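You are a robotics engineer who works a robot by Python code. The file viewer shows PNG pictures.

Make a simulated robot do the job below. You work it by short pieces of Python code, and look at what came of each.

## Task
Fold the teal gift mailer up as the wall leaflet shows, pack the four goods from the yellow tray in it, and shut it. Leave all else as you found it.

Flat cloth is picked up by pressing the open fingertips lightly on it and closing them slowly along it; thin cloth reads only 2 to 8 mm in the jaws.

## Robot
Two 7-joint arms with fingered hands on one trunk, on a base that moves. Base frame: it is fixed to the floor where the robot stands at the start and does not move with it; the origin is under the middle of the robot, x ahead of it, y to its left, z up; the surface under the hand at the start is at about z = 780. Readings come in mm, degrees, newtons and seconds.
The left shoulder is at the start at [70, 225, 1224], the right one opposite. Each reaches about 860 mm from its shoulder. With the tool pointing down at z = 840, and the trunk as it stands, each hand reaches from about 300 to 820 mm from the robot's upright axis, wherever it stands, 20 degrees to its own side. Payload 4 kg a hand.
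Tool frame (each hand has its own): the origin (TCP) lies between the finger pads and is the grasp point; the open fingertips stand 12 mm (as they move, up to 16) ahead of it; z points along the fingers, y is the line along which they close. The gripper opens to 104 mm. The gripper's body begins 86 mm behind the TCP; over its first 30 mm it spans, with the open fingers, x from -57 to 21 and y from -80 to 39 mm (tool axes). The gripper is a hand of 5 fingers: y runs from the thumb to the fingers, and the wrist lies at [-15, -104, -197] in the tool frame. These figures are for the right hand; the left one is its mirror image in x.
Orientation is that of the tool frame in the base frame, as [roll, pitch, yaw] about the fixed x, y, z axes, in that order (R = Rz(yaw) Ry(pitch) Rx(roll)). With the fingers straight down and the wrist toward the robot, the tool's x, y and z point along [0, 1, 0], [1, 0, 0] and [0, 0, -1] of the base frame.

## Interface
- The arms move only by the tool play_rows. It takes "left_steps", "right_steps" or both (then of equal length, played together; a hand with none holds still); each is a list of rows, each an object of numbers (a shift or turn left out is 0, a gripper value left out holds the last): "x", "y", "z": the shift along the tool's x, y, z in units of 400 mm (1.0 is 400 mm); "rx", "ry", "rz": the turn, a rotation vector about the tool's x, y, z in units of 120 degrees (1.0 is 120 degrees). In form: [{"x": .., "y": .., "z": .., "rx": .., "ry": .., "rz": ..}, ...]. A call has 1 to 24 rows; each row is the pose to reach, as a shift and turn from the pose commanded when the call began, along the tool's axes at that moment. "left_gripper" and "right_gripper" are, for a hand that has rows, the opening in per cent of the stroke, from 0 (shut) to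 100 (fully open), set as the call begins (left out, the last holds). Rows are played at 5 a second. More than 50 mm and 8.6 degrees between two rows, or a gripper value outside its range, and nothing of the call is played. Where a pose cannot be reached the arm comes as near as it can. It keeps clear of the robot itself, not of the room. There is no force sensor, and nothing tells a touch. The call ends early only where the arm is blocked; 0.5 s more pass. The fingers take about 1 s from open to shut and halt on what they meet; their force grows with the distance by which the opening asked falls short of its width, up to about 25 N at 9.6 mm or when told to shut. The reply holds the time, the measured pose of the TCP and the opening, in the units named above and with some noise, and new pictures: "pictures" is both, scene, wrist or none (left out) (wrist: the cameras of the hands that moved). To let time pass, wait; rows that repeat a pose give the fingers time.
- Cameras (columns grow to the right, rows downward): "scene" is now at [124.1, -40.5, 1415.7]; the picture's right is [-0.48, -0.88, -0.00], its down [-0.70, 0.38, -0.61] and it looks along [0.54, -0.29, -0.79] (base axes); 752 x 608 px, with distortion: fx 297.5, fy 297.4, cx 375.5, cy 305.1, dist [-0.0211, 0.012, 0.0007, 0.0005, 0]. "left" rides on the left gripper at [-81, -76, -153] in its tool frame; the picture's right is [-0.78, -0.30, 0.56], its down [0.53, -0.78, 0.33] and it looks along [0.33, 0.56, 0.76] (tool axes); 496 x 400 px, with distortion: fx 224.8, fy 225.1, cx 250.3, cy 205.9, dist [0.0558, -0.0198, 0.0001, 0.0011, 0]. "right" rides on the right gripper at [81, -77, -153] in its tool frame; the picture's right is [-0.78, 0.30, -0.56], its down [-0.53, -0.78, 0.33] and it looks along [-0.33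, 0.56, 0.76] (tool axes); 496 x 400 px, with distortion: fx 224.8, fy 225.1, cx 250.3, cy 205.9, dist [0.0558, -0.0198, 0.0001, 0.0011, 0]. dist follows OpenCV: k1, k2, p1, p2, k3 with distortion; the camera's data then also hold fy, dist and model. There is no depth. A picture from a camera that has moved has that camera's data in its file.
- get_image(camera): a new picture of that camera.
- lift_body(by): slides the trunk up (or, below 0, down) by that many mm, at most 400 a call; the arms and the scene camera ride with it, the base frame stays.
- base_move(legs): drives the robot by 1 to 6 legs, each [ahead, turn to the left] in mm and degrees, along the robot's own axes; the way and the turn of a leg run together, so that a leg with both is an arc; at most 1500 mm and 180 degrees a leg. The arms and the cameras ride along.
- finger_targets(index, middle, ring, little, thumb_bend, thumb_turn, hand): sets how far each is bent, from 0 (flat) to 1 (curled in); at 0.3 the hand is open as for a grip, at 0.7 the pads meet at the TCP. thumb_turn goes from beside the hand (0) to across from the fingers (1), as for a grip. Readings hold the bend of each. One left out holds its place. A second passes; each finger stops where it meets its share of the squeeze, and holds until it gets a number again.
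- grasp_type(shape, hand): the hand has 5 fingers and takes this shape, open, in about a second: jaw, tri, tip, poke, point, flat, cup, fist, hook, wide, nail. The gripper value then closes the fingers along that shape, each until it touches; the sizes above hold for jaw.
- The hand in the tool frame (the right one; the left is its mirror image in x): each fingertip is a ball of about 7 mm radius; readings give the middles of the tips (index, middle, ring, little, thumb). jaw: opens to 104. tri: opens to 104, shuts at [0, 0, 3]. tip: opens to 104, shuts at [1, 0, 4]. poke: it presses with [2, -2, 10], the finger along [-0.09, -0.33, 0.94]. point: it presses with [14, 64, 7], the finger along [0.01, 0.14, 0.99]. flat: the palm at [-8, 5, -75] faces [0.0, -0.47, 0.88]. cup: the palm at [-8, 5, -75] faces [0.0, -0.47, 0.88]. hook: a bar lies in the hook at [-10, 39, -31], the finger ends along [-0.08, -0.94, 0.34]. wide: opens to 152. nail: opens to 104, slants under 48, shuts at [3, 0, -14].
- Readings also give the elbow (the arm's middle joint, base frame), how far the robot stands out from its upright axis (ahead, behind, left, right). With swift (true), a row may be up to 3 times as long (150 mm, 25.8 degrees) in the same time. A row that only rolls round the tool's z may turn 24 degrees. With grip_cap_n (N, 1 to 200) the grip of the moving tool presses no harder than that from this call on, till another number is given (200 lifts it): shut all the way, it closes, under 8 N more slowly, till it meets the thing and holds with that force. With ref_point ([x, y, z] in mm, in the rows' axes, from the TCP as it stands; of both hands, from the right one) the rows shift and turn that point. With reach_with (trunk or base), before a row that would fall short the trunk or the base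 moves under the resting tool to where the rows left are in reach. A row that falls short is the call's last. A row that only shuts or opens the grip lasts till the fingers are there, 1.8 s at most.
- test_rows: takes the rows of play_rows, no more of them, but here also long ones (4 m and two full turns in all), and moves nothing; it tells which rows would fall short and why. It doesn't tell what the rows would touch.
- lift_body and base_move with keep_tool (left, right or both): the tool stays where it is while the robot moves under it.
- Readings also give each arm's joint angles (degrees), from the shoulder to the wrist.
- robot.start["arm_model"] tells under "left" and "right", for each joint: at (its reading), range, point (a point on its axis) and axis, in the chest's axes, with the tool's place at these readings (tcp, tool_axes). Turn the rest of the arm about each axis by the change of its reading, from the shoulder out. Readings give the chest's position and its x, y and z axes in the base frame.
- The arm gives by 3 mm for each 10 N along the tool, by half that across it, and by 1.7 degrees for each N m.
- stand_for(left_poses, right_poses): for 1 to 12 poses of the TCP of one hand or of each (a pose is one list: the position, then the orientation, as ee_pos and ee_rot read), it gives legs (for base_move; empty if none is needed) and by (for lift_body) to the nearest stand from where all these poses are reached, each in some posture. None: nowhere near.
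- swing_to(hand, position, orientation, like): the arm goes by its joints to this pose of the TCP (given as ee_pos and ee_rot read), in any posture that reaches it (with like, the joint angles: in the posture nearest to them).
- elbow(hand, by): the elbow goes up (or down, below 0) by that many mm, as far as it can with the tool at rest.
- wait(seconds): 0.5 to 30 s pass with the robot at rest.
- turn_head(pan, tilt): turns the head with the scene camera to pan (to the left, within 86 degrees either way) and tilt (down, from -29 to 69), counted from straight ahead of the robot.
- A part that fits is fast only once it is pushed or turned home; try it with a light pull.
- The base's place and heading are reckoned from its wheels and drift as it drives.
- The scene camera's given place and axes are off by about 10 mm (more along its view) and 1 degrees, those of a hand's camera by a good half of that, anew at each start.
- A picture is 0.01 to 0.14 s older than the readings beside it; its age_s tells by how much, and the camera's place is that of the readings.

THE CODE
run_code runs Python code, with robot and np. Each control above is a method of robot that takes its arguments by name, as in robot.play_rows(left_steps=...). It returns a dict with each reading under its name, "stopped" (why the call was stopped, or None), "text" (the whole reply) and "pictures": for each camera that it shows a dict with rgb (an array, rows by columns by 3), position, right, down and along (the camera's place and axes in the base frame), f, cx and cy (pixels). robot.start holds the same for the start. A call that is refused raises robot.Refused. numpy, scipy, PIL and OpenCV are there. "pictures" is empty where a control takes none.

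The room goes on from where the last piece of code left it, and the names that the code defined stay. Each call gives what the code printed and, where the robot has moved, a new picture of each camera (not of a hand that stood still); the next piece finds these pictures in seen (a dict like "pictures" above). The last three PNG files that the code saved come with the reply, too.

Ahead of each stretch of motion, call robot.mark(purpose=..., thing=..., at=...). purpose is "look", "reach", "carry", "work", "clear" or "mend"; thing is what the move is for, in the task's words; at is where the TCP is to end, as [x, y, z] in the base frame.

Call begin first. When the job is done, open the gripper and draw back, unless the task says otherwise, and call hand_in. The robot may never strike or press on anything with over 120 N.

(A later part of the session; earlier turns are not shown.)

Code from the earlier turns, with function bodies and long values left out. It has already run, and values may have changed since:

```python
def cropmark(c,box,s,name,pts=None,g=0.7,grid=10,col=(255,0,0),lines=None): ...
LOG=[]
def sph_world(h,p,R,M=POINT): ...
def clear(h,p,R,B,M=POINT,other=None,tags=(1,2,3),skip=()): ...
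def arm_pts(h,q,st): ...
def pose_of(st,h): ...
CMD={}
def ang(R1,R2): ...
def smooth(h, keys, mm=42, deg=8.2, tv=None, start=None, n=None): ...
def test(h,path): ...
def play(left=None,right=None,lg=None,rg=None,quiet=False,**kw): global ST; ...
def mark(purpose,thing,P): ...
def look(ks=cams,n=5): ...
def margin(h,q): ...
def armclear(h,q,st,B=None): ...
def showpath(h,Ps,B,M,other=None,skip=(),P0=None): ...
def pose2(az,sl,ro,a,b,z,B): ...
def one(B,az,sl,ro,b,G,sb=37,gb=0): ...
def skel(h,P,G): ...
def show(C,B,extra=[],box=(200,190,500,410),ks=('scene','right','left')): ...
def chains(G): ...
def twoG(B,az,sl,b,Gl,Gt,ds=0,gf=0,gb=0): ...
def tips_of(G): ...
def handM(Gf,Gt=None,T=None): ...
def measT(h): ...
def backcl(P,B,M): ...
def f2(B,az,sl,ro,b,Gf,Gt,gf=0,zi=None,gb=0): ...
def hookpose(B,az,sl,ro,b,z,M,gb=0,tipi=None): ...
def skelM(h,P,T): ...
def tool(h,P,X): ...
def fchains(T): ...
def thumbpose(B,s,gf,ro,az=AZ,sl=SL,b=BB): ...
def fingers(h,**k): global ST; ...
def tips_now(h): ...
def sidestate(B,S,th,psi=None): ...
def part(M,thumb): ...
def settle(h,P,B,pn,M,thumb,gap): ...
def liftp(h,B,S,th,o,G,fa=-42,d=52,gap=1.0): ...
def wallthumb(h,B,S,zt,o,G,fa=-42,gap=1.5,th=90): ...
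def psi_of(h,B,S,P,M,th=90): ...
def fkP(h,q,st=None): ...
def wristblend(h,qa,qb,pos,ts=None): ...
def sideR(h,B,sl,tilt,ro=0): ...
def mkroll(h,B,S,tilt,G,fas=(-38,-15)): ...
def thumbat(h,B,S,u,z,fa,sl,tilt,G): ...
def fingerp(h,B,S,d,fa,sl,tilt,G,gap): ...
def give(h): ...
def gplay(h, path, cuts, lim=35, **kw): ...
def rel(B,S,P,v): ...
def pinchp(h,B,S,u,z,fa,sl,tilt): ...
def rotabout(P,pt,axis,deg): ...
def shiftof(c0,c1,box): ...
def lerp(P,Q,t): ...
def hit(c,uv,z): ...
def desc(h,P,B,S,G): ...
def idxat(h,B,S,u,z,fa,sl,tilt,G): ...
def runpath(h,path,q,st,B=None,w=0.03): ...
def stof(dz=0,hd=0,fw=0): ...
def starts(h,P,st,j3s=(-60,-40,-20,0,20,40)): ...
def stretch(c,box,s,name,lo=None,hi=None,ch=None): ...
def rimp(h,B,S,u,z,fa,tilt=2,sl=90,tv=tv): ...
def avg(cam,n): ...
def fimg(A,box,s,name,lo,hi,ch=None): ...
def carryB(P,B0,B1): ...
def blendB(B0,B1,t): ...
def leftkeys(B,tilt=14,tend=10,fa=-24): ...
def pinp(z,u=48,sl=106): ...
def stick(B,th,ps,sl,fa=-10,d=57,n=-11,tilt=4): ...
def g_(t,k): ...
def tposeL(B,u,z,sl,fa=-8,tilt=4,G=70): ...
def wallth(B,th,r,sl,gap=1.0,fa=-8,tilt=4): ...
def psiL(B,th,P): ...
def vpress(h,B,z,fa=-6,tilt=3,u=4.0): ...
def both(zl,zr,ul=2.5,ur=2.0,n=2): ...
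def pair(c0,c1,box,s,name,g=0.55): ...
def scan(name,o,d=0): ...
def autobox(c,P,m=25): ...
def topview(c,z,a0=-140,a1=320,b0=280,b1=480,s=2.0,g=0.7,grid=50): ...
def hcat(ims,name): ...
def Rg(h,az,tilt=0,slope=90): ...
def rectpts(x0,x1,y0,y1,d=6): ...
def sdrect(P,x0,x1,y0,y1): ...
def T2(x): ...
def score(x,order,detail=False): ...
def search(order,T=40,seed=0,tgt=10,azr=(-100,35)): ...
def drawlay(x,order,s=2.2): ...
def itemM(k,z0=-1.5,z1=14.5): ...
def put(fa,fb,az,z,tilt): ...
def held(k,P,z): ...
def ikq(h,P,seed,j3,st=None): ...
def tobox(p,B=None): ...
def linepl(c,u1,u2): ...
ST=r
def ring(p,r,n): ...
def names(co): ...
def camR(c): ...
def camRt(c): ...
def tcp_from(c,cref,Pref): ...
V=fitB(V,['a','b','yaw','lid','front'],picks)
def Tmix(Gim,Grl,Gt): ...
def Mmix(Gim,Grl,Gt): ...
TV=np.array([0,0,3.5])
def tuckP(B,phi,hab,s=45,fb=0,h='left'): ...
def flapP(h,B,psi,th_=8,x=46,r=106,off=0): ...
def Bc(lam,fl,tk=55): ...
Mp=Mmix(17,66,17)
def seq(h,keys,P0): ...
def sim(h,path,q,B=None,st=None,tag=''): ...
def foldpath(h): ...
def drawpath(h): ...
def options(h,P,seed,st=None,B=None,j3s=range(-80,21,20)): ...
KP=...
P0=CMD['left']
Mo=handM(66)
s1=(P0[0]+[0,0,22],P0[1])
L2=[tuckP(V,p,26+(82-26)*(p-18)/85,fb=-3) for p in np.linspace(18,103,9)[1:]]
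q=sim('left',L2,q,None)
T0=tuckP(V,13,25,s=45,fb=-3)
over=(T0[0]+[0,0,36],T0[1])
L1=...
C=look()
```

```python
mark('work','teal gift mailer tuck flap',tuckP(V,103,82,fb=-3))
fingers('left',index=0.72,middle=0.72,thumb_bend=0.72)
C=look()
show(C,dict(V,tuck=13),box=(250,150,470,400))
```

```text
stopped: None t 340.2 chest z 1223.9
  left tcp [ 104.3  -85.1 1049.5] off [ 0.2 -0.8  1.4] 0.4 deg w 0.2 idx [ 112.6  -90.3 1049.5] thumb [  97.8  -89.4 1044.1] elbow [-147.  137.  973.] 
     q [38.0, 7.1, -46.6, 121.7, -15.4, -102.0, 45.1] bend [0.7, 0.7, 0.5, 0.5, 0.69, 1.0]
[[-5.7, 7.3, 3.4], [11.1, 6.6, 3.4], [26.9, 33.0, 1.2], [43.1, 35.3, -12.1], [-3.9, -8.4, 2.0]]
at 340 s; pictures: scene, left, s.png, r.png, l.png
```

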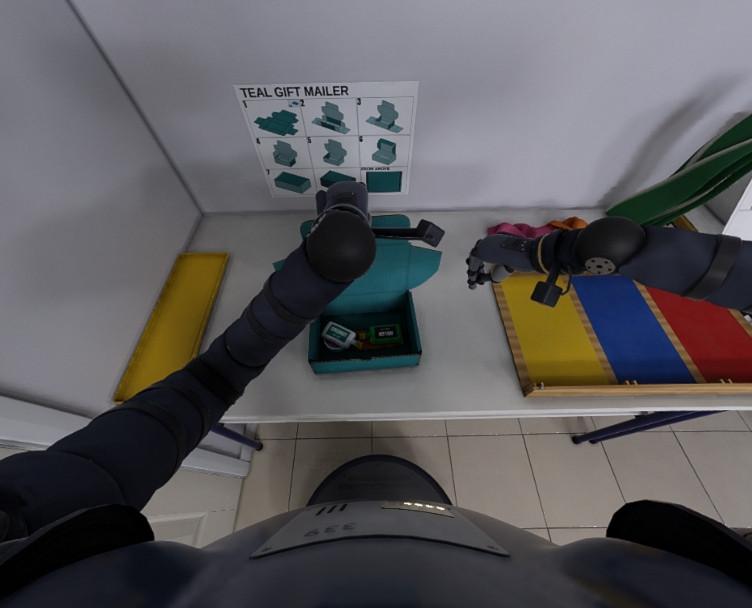

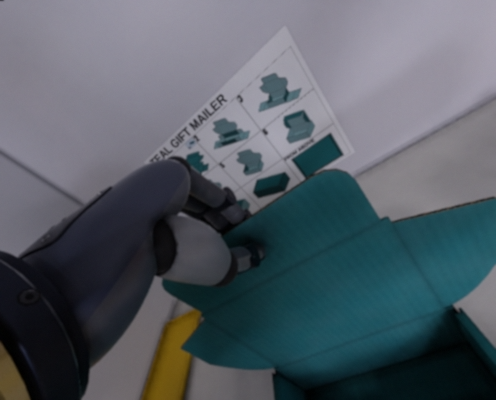

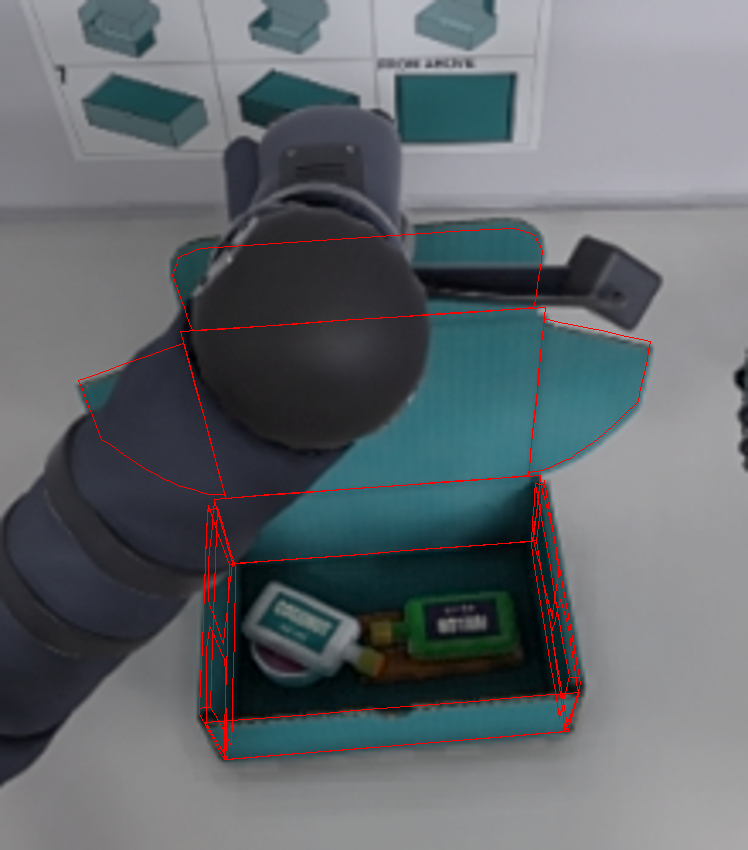

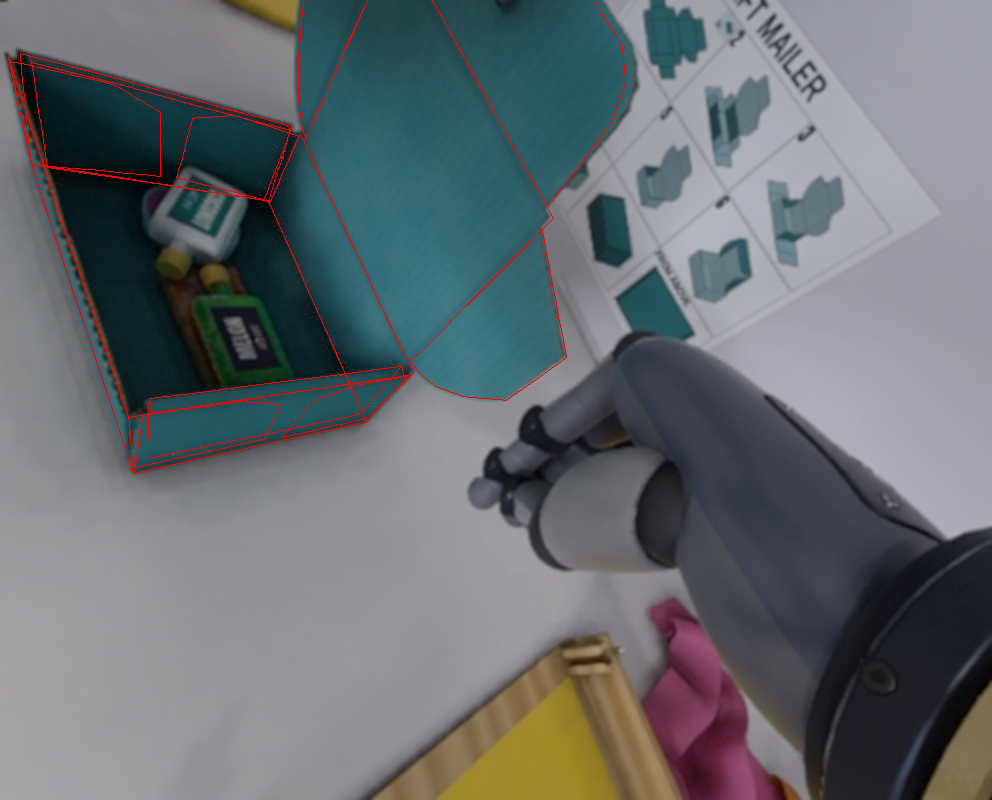

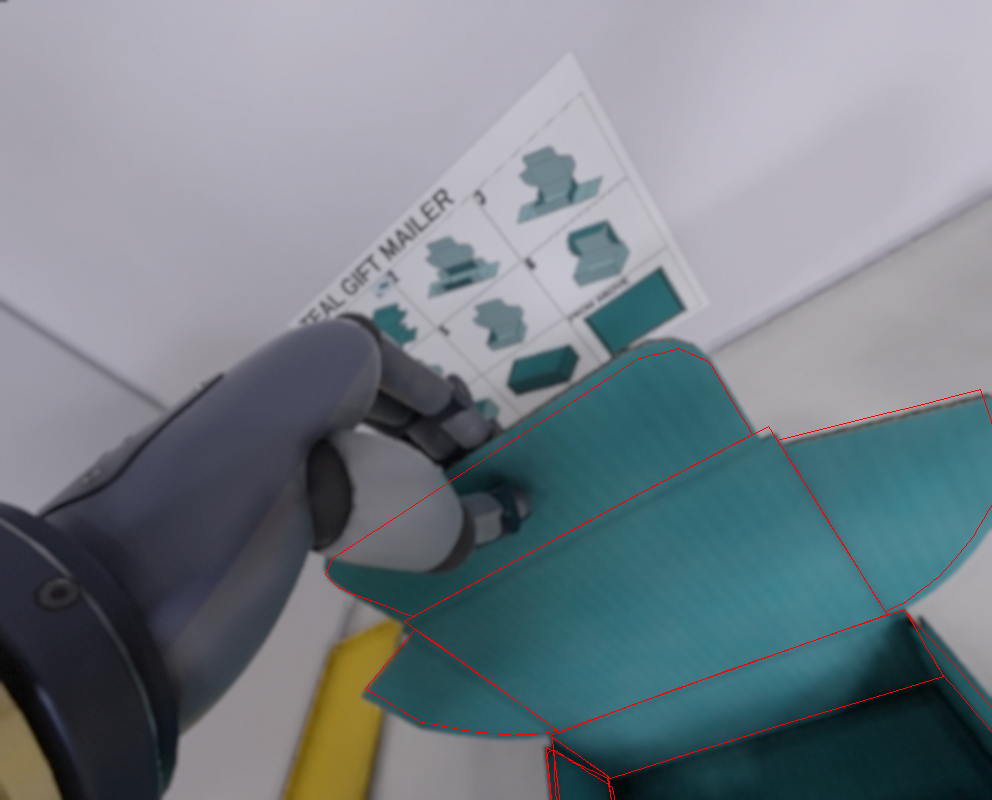

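```python
L2a=[tuckP(V,p,h_,s=45,fb=-3) for p,h_ in ((18,33),(26,41),(38,48),(54,55))]
play(left=L2a); print(give('left'),ST['left_fingertips'])
C=look()
show(C,dict(V,tuck=54),box=(250,150,470,400))
```

```text
stopped: None t 341.6 chest z 1223.5
  left tcp [  72.8  -87.9 1037.5] off [-2.3 -1.7  5.8] 0.5 deg w 0.0 idx [  80.6  -92.5 1042.2] thumb [  71.7  -88.8 1031.7] elbow [-205.  193.  944.] 
     q [27.4, 17.9, -65.8, 125.0, -53.4, -84.0, 64.3] bend [0.7, 0.7, 0.5, 0.5, 0.74, 1.0]
30.76117057981246 [[-5.1, 8.1, 3.5], [7.0, 8.7, 2.4], [26.9, 33.0, 1.2], [43.1, 35.3, -12.1], [-0.9, -5.5, 2.3]]
at 342 s; pictures: scene, left, s.png, r.png, l.png
```

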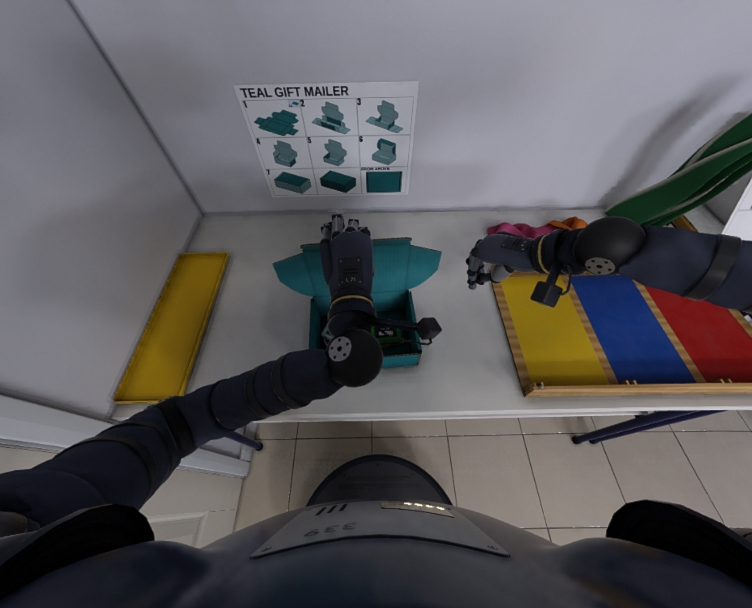

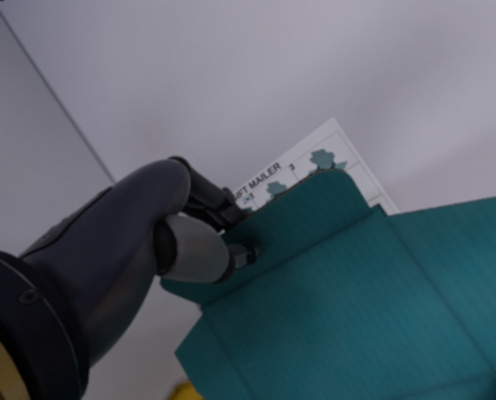

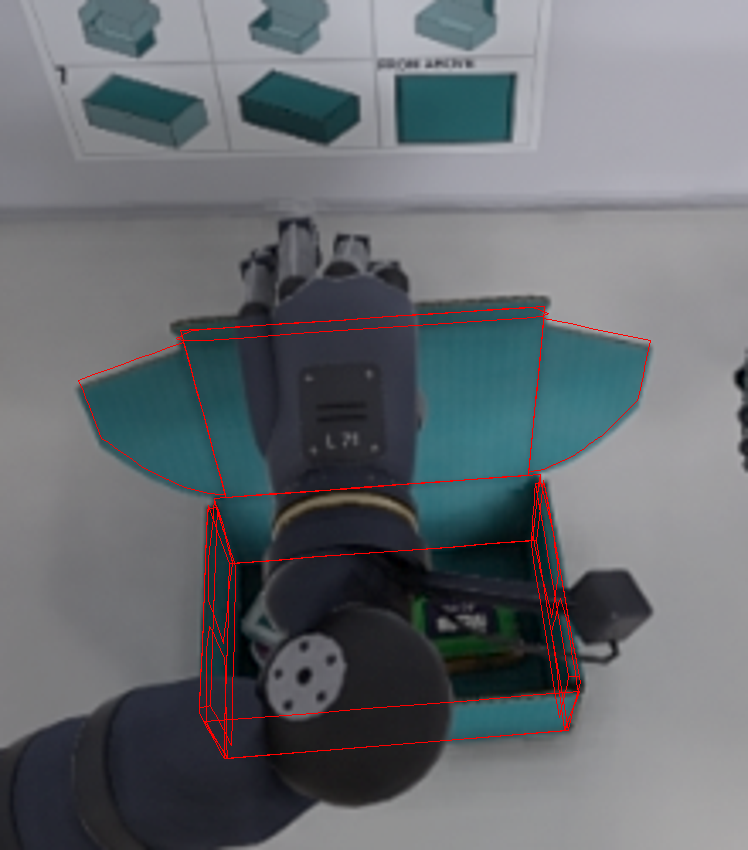

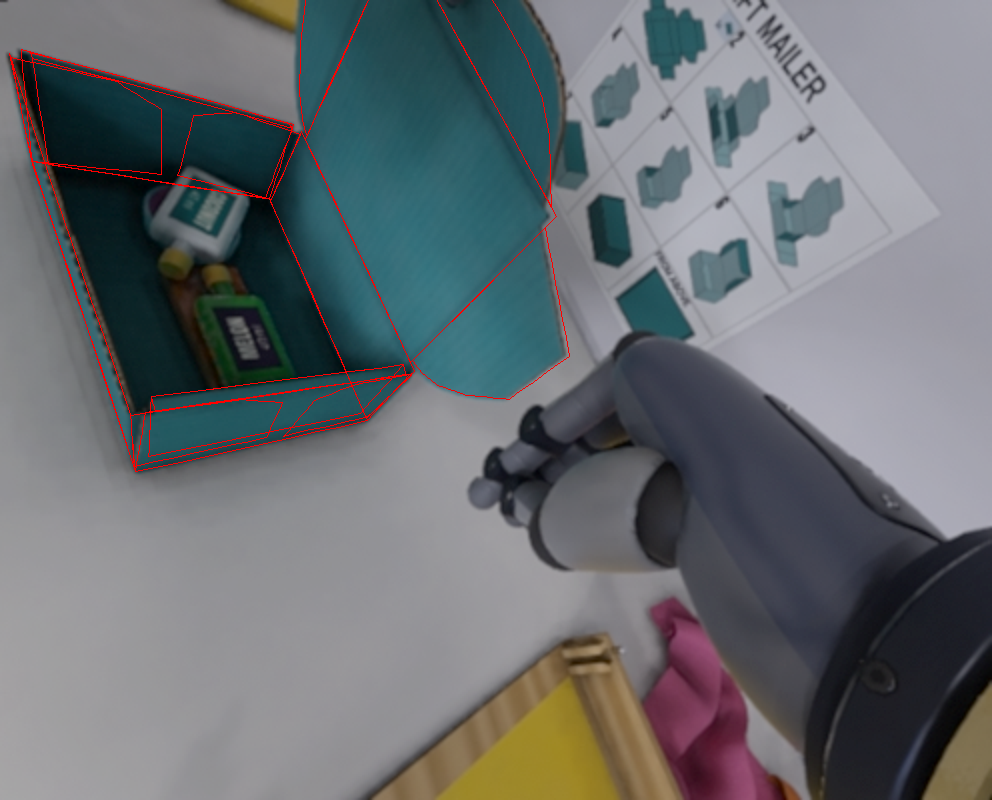

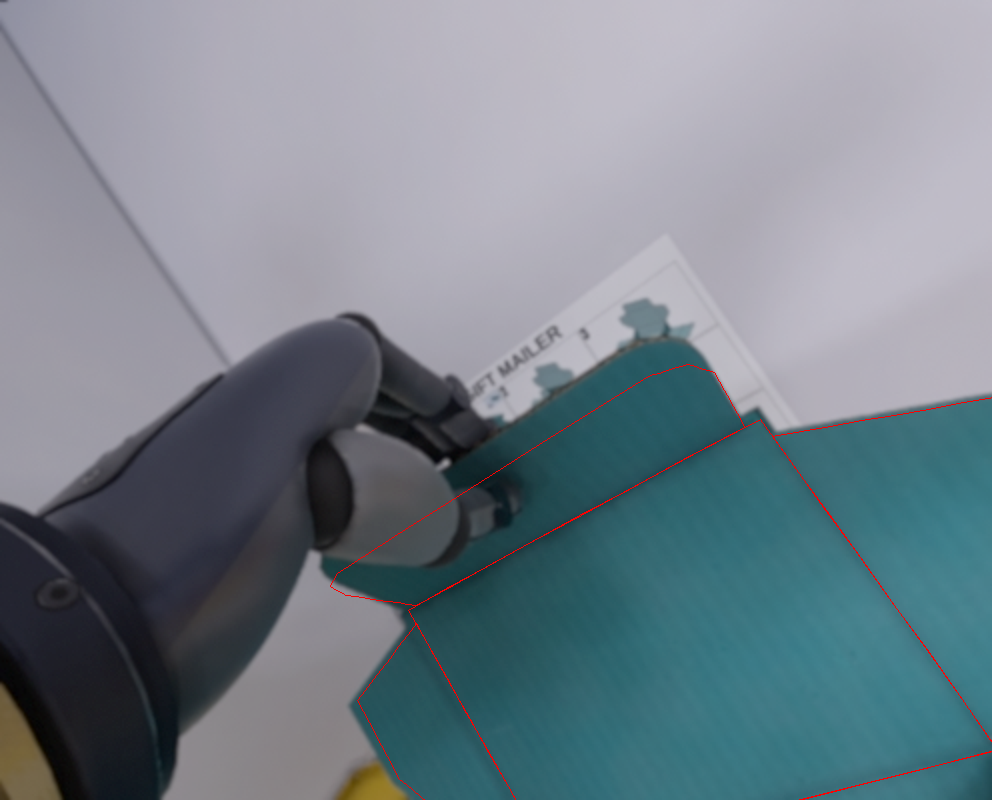

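```python
print(ST['chest axes'],ST['chest position'])
for t in LOG[-4:]: print([l for l in t.split('\n') if l.startswith(('time','chest axes'))])
C=look(n=10); cs,cr,cl=C['scene'],C['right'],C['left']
cropmark(cs,(265,200,450,385),6,'s.png',grid=0,g=0.6)
cropmark(cl,(140,140,496,400),3,'l.png',grid=0,g=0.6)
Pn=pose_of(ST,'left'); tp=Pn[0]+np.array(ST['left_fingertips'])@Pn[1].T; print(np.round([tobox(p) for p in tp],1))
```

```text
[[0.9183, -0.3959, 0.0011], [0.3959, 0.9183, 0.0003], [-0.0012, 0.0001, 1.0]] [105.5, -214.3, 1223.5]
['time_s: 336.3', 'chest axes: [[0.9183, -0.3958, -0.0001], [0.3958, 0.9183, 0.0001], [0.0001, -0.0002, 1.0]]']
['time_s: 338.9', 'chest axes: [[0.9183, -0.3958, -0.0001], [0.3958, 0.9183, 0.0], [0.0001, 0.0, 1.0]]']
['time_s: 340.2', 'chest axes: [[0.9183, -0.3959, 0.0002], [0.3959, 0.9183, 0.0002], [-0.0003, -0.0001, 1.0]]']
['time_s: 341.6', 'chest axes: [[0.9183, -0.3959, 0.0011], [0.3959, 0.9183, 0.0003], [-0.0012, 0.0001, 1.0]]']
[[ 59.7  -9.7 263.9]
 [ 59.2   2.4 265. ]
 [ 72.1  22.3 285.7]
 [ 62.5  38.5 295.1]
 [ 51.   -5.5 253.4]]
at 342 s; pictures: s.png, l.png
```

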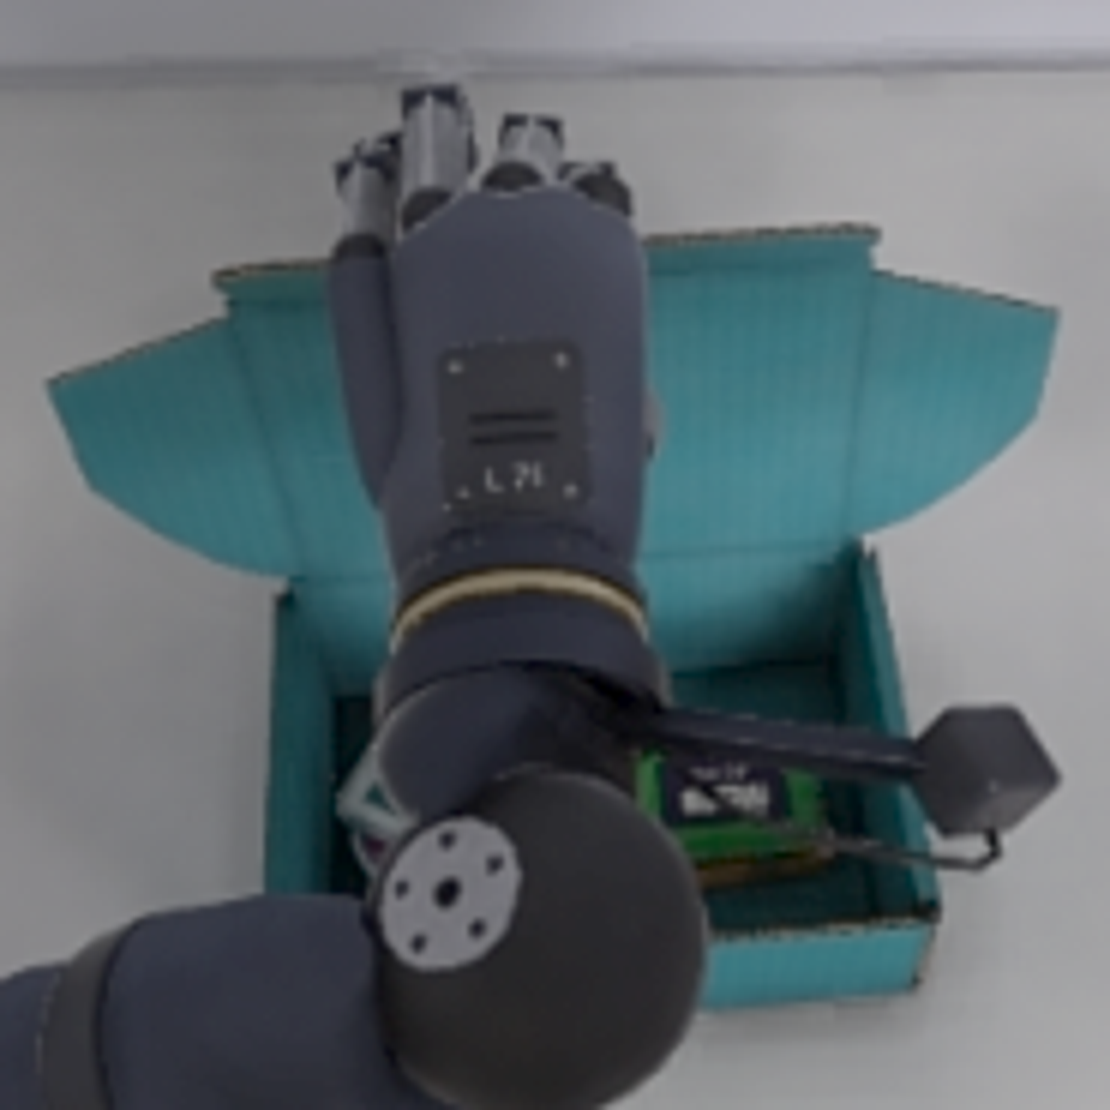

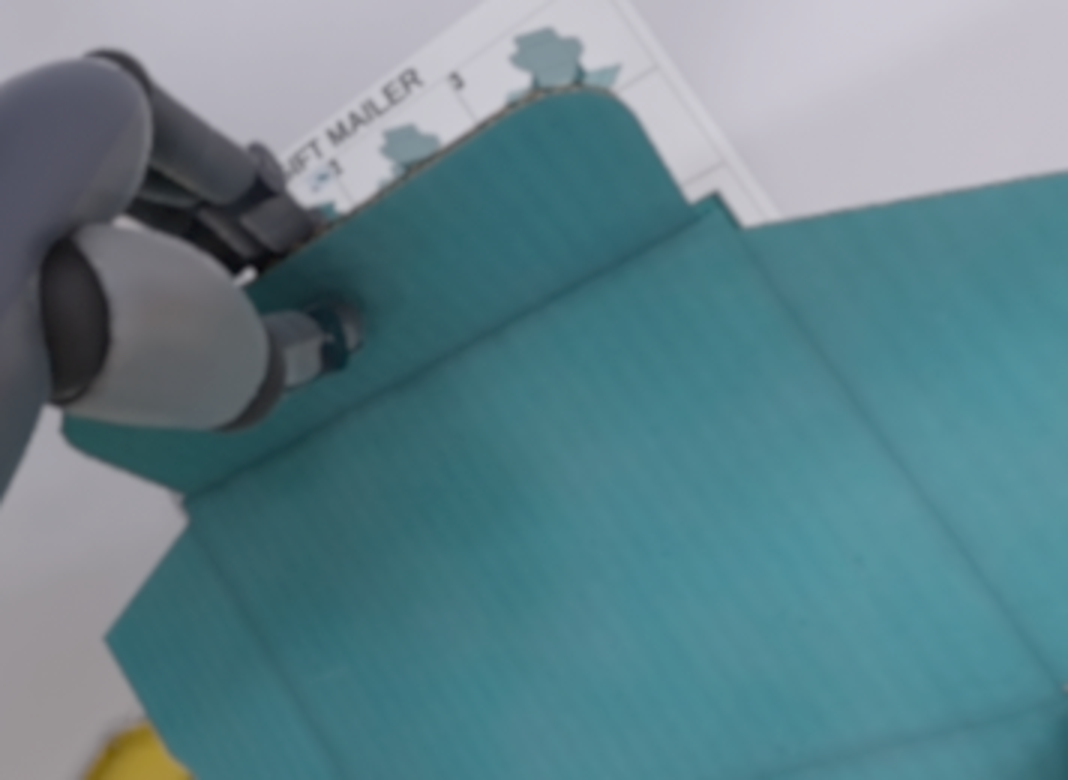

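```python
L2b=[tuckP(V,p,h_,s=s_,fb=-3) for p,h_,s_ in ((62,61,47),(71,67,48.5),(80,73,48.5))]
play(left=L2b); print(give('left'),ST['left_fingertips'],ST['chest axes'][2])
C=look()
Pn=pose_of(ST,'left'); tp=Pn[0]+np.array(ST['left_fingertips'])@Pn[1].T; print(np.round([tobox(p) for p in tp],1))
show(C,dict(V,tuck=72),box=(250,150,470,400))
```

```text
stopped: None t 342.8 chest z 1224.4
  left tcp [  59.5  -88.8 1016.4] off [-2.5 -1.8  2.8] 0.5 deg w 0.0 idx [  64.4  -93.4 1022. ] thumb [  61.   -89.1 1011. ] elbow [-223.  214.  938.] 
     q [24.5, 21.6, -74.8, 114.7, -79.6, -80.5, 83.9] bend [0.7, 0.71, 0.5, 0.5, 0.73, 1.0]
20.227875534399004 [[-4.9, 6.7, 2.9], [6.6, 7.2, 2.5], [26.9, 33.0, 1.2], [43.1, 35.3, -12.1], [-0.4, -4.7, 3.0]] [-0.0006, -0.0001, 1.0]
[[ 43.5  -9.5 243.7]
 [ 43.3   2.  244.3]
 [ 49.5  22.4 269.3]
 [ 37.4  38.6 275.2]
 [ 40.4  -5.1 232.7]]
at 343 s; pictures: scene, left, s.png, r.png, l.png
```

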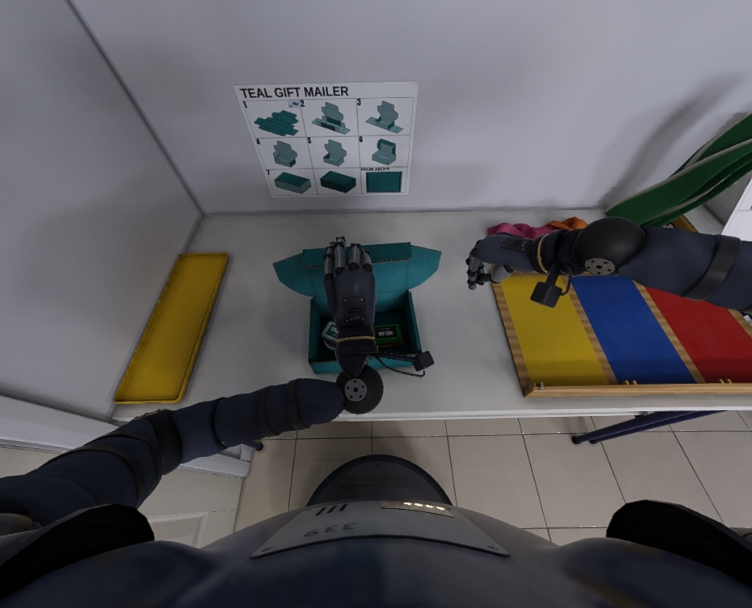

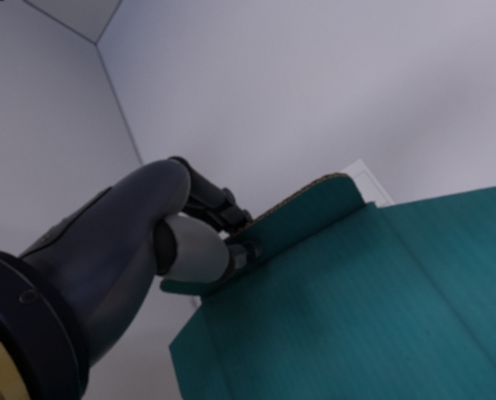

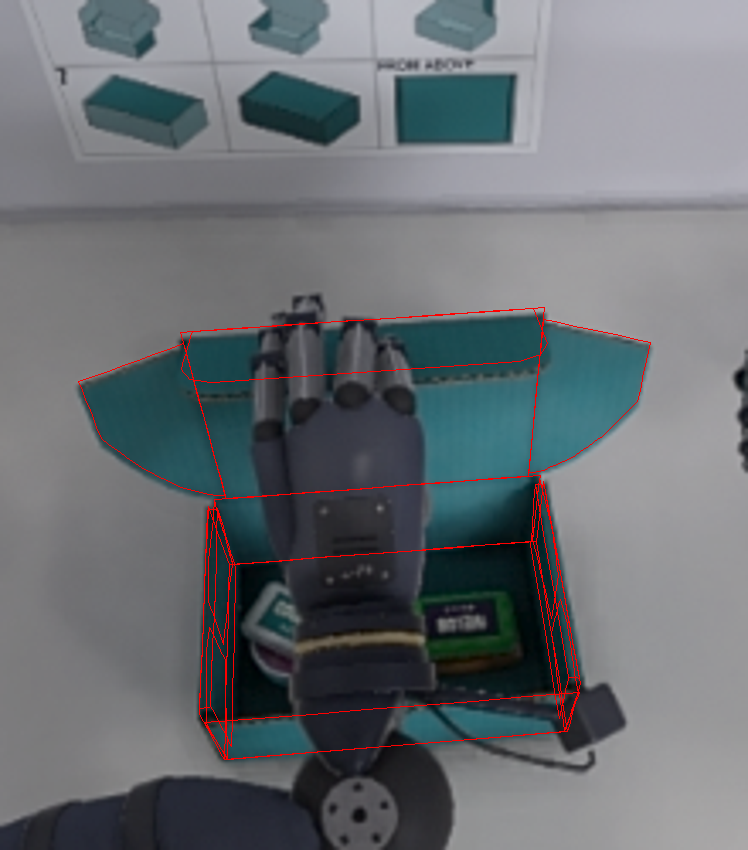

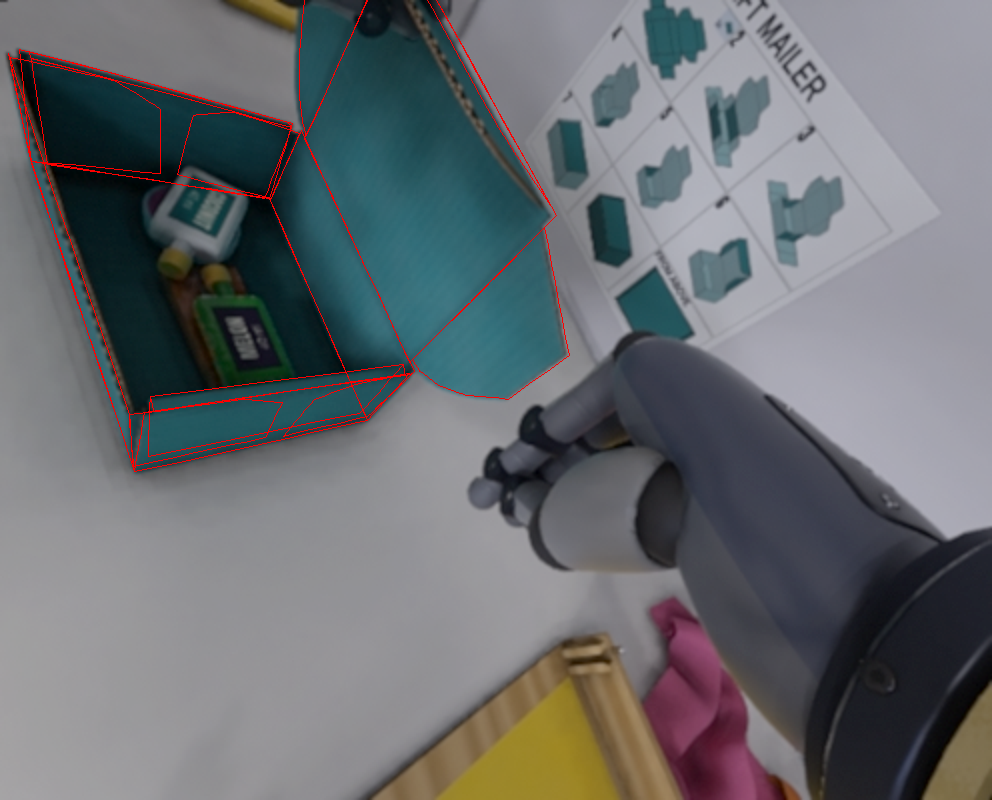

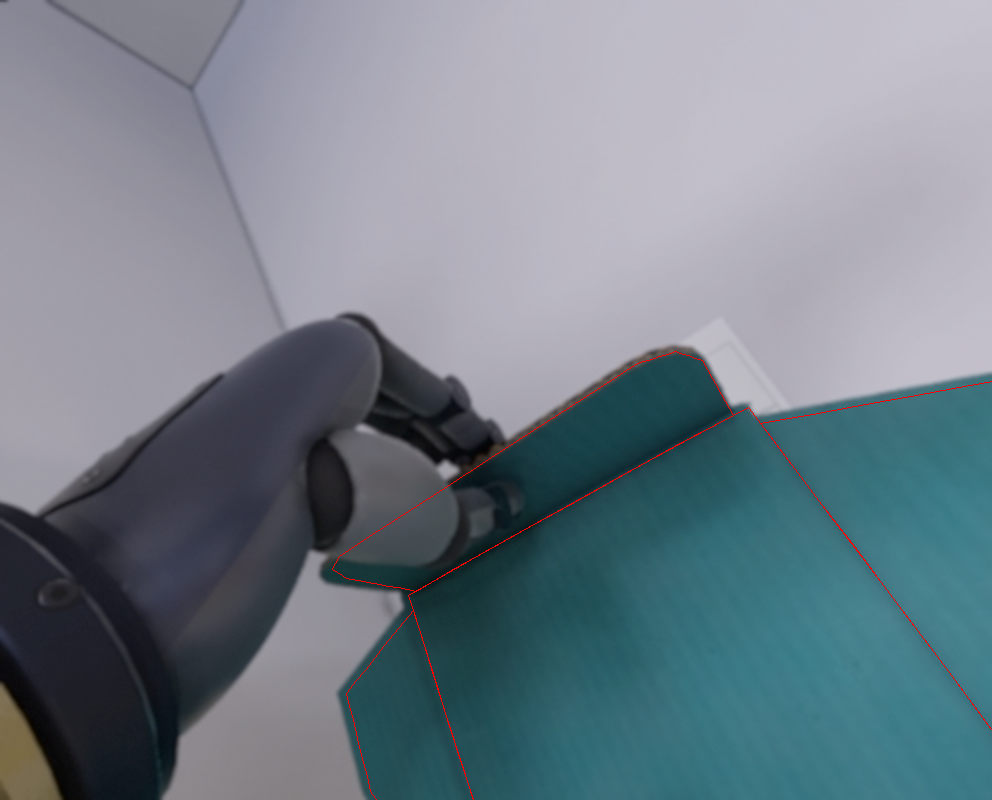

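```python
import inspect
def _sig(f):
    s=inspect.signature(f)
    out=[]
    for k,p in s.parameters.items():
        if p.default is inspect._empty: out.append(('*' if p.kind==p.VAR_POSITIONAL else '**' if p.kind==p.VAR_KEYWORD else '')+k)
        else:
            d=repr(p.default)
            out.append(k+'='+(d if len(d)<25 else '<..>'))
    return '('+', '.join(out)+')'
for n in ['look','show','tuckP','flapP','Bc','play','gplay','give','fingers','swing','test','mark','smooth','showpath','sim','options','ikq','stof','simswing','armclear','fitB','bpt','bxy','Rjaw','Rg','at','clear','follow','runpath','optpath','handM','Mmix','Mp','pair','cropmark','topview','Pc','hit','tri','proj','vpress','lerp','tobox','pose_of','sph_world','hcat','Lp','W','Tb']:
    try:
        f=globals()[n]
        print(n, _sig(f) if callable(f) else type(f))
    except Exception as e:
        print(n,'ERR',e)
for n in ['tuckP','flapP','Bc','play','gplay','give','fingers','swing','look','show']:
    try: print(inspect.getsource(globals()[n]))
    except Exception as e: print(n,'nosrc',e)
```

```text
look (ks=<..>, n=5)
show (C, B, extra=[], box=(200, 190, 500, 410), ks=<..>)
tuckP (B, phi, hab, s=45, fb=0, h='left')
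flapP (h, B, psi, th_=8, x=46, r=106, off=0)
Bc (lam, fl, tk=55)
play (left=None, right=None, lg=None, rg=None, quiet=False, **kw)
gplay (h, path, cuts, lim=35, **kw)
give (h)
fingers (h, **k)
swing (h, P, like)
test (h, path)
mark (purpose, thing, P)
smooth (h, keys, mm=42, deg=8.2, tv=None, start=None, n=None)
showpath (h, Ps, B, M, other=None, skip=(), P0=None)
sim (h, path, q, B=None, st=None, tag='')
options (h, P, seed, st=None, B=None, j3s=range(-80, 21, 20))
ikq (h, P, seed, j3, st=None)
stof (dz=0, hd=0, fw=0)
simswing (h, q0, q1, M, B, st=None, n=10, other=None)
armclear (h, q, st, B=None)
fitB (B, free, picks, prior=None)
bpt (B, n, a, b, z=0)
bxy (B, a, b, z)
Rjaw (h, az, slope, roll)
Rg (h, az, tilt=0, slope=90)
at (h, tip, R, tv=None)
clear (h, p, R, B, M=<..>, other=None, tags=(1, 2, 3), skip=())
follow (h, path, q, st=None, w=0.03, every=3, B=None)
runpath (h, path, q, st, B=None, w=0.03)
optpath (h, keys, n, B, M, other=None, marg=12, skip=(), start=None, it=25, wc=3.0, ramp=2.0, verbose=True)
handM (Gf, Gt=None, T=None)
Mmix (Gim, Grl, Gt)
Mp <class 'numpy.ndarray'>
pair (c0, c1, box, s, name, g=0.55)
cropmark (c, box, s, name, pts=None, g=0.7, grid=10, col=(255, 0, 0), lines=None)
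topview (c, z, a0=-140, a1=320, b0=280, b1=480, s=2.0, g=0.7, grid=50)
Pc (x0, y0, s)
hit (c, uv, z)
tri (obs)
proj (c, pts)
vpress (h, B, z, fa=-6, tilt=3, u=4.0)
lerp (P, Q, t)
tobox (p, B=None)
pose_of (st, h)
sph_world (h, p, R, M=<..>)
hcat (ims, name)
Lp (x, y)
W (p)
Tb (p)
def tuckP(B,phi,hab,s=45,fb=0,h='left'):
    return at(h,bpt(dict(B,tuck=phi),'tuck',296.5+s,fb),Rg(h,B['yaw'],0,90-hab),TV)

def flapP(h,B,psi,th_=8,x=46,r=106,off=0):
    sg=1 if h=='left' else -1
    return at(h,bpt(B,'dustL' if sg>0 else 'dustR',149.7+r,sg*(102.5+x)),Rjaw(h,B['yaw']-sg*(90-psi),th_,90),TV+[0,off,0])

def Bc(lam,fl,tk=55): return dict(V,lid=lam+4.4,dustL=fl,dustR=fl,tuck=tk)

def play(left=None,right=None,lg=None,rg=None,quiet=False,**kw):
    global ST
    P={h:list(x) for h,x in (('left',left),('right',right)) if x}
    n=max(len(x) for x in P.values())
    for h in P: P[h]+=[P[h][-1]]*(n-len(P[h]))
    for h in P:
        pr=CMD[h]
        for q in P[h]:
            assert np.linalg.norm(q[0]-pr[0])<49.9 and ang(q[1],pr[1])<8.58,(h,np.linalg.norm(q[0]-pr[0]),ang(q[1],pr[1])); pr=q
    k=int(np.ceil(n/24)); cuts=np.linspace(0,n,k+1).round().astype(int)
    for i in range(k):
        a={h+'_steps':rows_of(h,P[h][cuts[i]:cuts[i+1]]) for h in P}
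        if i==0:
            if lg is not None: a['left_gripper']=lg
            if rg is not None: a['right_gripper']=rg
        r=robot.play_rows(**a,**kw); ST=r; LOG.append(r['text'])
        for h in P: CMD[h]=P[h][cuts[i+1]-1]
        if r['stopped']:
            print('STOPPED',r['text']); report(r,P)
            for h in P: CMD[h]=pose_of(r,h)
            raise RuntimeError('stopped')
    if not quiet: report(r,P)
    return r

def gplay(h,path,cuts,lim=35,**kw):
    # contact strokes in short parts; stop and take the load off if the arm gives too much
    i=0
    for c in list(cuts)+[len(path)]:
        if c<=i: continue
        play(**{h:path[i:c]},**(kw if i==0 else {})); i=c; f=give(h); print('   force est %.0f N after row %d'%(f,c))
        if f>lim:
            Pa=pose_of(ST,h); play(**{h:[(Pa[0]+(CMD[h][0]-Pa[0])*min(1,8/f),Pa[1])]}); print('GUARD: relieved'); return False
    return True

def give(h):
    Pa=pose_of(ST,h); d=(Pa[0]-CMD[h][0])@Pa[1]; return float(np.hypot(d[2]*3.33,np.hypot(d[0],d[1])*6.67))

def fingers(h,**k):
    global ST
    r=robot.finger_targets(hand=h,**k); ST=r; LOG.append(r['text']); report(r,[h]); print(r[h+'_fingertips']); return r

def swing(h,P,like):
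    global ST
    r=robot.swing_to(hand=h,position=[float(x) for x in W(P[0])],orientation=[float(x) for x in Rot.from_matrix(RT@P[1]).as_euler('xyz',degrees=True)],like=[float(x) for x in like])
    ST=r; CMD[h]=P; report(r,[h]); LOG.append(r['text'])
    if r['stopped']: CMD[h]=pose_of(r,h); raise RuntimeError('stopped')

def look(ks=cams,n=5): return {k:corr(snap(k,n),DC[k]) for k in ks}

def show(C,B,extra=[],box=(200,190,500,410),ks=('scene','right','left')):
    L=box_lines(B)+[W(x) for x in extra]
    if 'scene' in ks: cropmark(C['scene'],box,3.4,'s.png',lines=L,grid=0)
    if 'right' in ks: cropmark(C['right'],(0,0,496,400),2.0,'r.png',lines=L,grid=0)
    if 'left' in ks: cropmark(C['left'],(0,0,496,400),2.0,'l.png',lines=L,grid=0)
at 343 s; pictures: none, as the robot has not moved
```

```python
print(TV)
C=look()
show(C,dict(V,tuck=73,lid=1.5),box=(200,120,560,420))
```

```text
[0.  0.  3.5]
at 343 s; pictures: s.png, r.png, l.png
```

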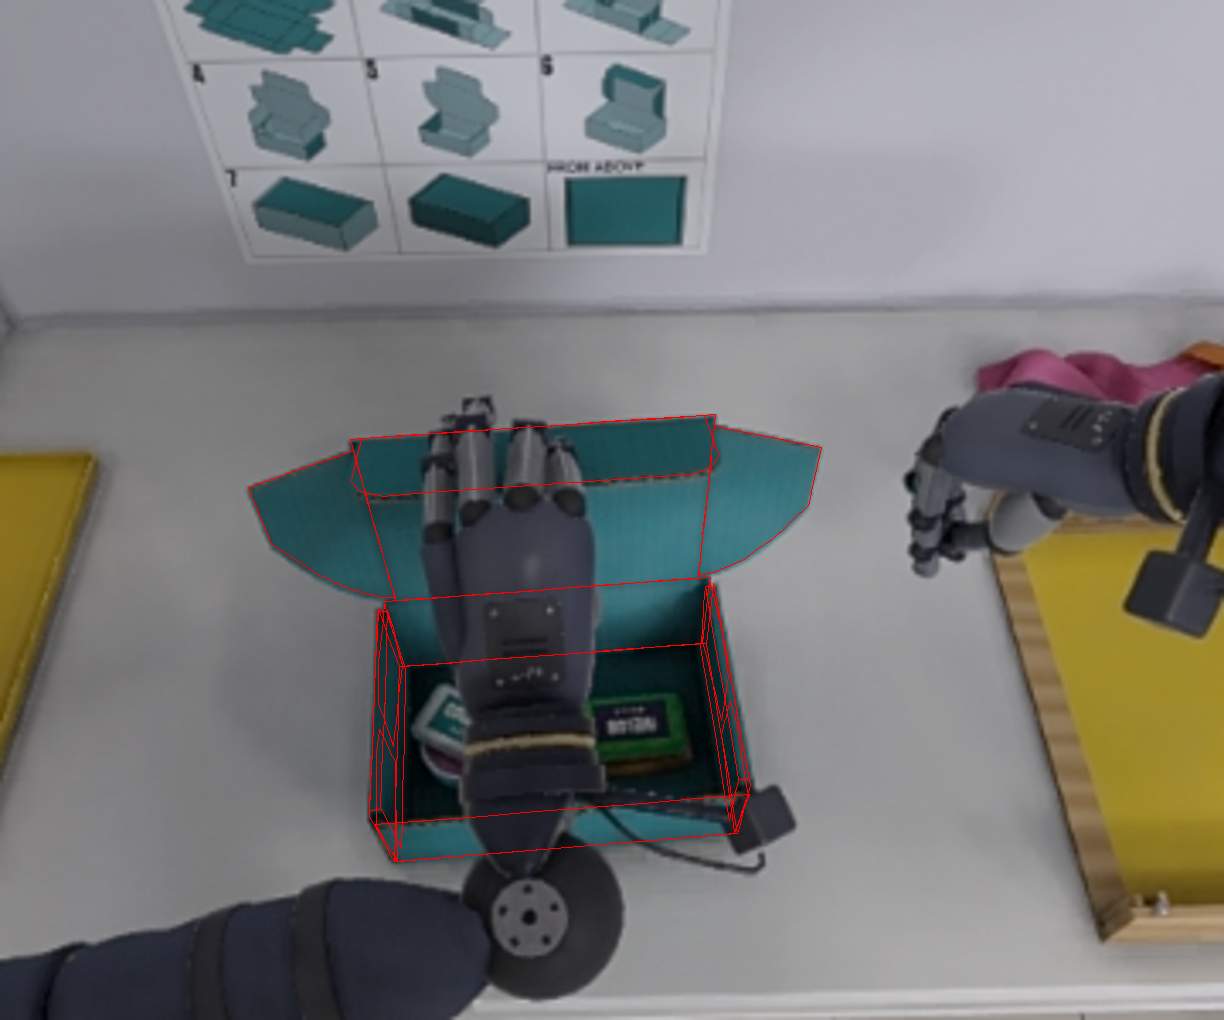

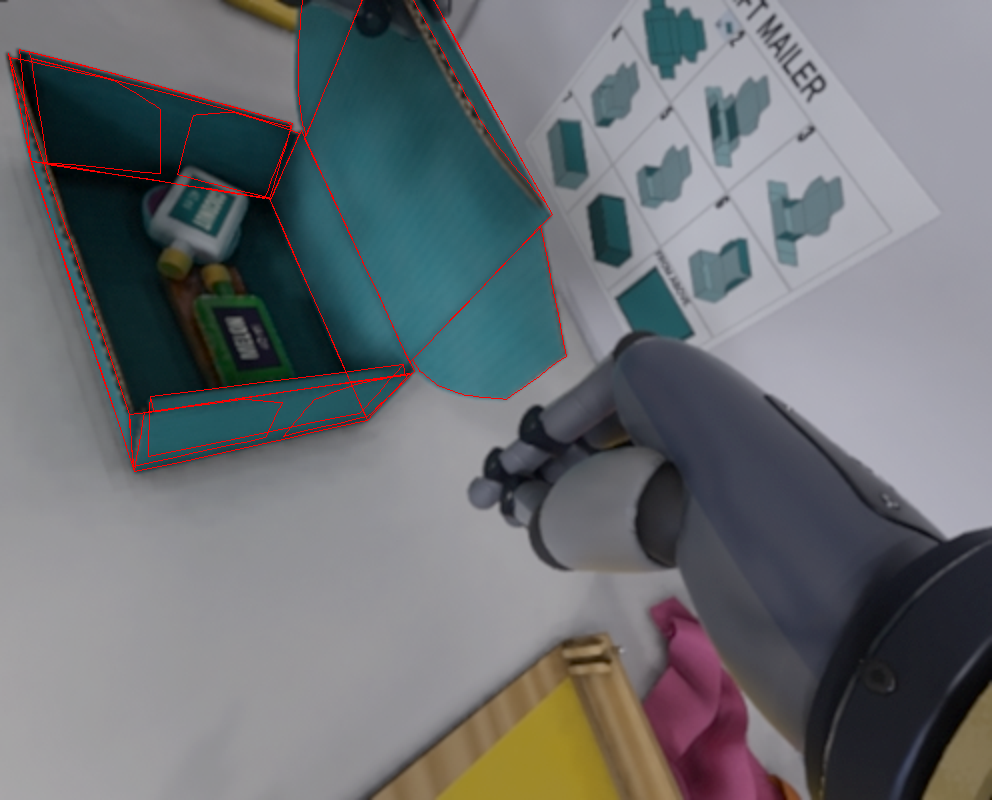

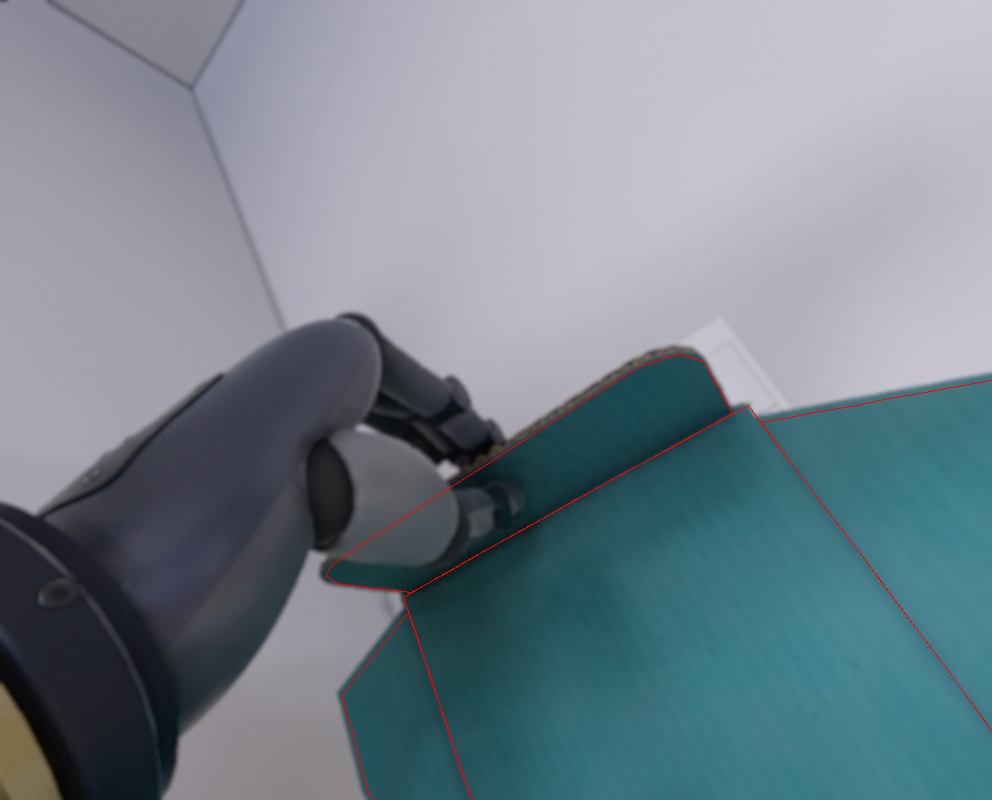

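```python
q=np.array(ST['left_joint angles'])
pa=[tuckP(V,p,hb,s=48.5,fb=-3) for p,hb in ((89,77),(98,80),(106,82))]
print([ (round(np.linalg.norm(a[0]-b[0]),1),round(ang(a[1],b[1]),1)) for a,b in zip([CMD['left']]+pa,pa)])
Ml=Mmix(14,66,14)
showpath('left',pa,[dict(V,tuck=t,lid=1.5) for t in (82,91,99)],Ml)
sim('left',pa,q,dict(V,tuck=99))
print(test('left',pa))
print(give('left'))
```

```text
[(np.float64(7.9), np.float64(4.0)), (np.float64(7.8), np.float64(3.0)), (np.float64(6.9), np.float64(2.0))]
   0 [  61.  -87. 1006.] d 8 4.0 [(-5.5, 'tuck', 0), (35.9, 'lid', 0)]
   1 [ 60. -87. 998.] d 8 3.0 [(-6.2, 'tuck', 0), (35.2, 'lid', 0)]
   2 [ 61. -87. 991.] d 7 2.0 [(-6.9, 'tuck', 0), (34.2, 'lid', 0)]
 3 rows end [ 21.  21. -74. 104. -94. -79.  96.] elbow [-243.  210.  931.] margin 33 (56, 'torso') dq 6 min|j6| 79
every row is in reach
20.227875534399004
at 343 s; pictures: scene
```

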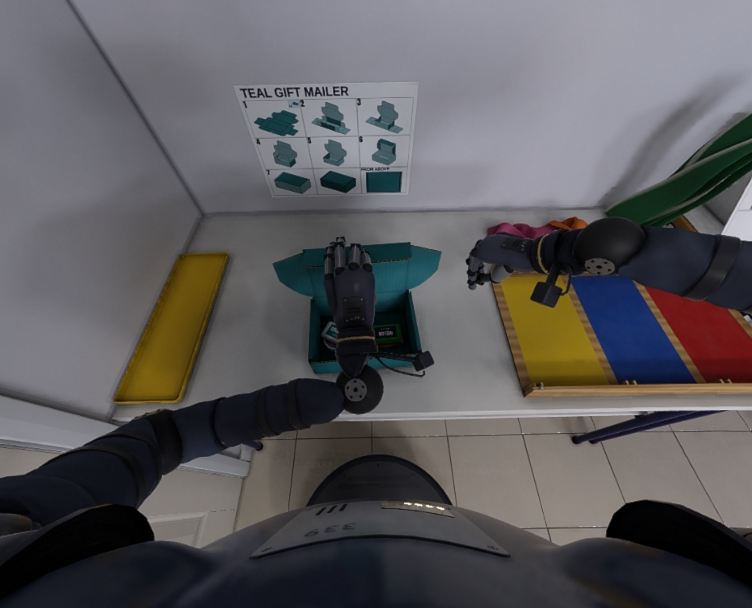

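```python
mark('work','teal gift mailer: crease the lid tuck',pa[-1])
play(left=pa)
print(give('left'),ST['chest axes'][2])
C=look()
show(C,dict(V,tuck=98,lid=1.5),box=(200,120,560,420))
```

```text
stopped: None t 343.8 chest z 1224.4
  left tcp [ 60.  -88.1 995.1] off [-1.4 -1.1  3.9] 0.6 deg w 0.0 idx [  63.6  -92.8 1000.9] thumb [ 61.2 -86.4 987.6] elbow [-228.  216.  939.] 
     q [24.3, 21.6, -77.8, 105.1, -91.5, -82.5, 95.4] bend [0.71, 0.71, 0.5, 0.5, 0.72, 1.0]
25.98805545577015 [-0.0008, -0.0002, 1.0]
at 344 s; pictures: scene, left, s.png, r.png, l.png
```

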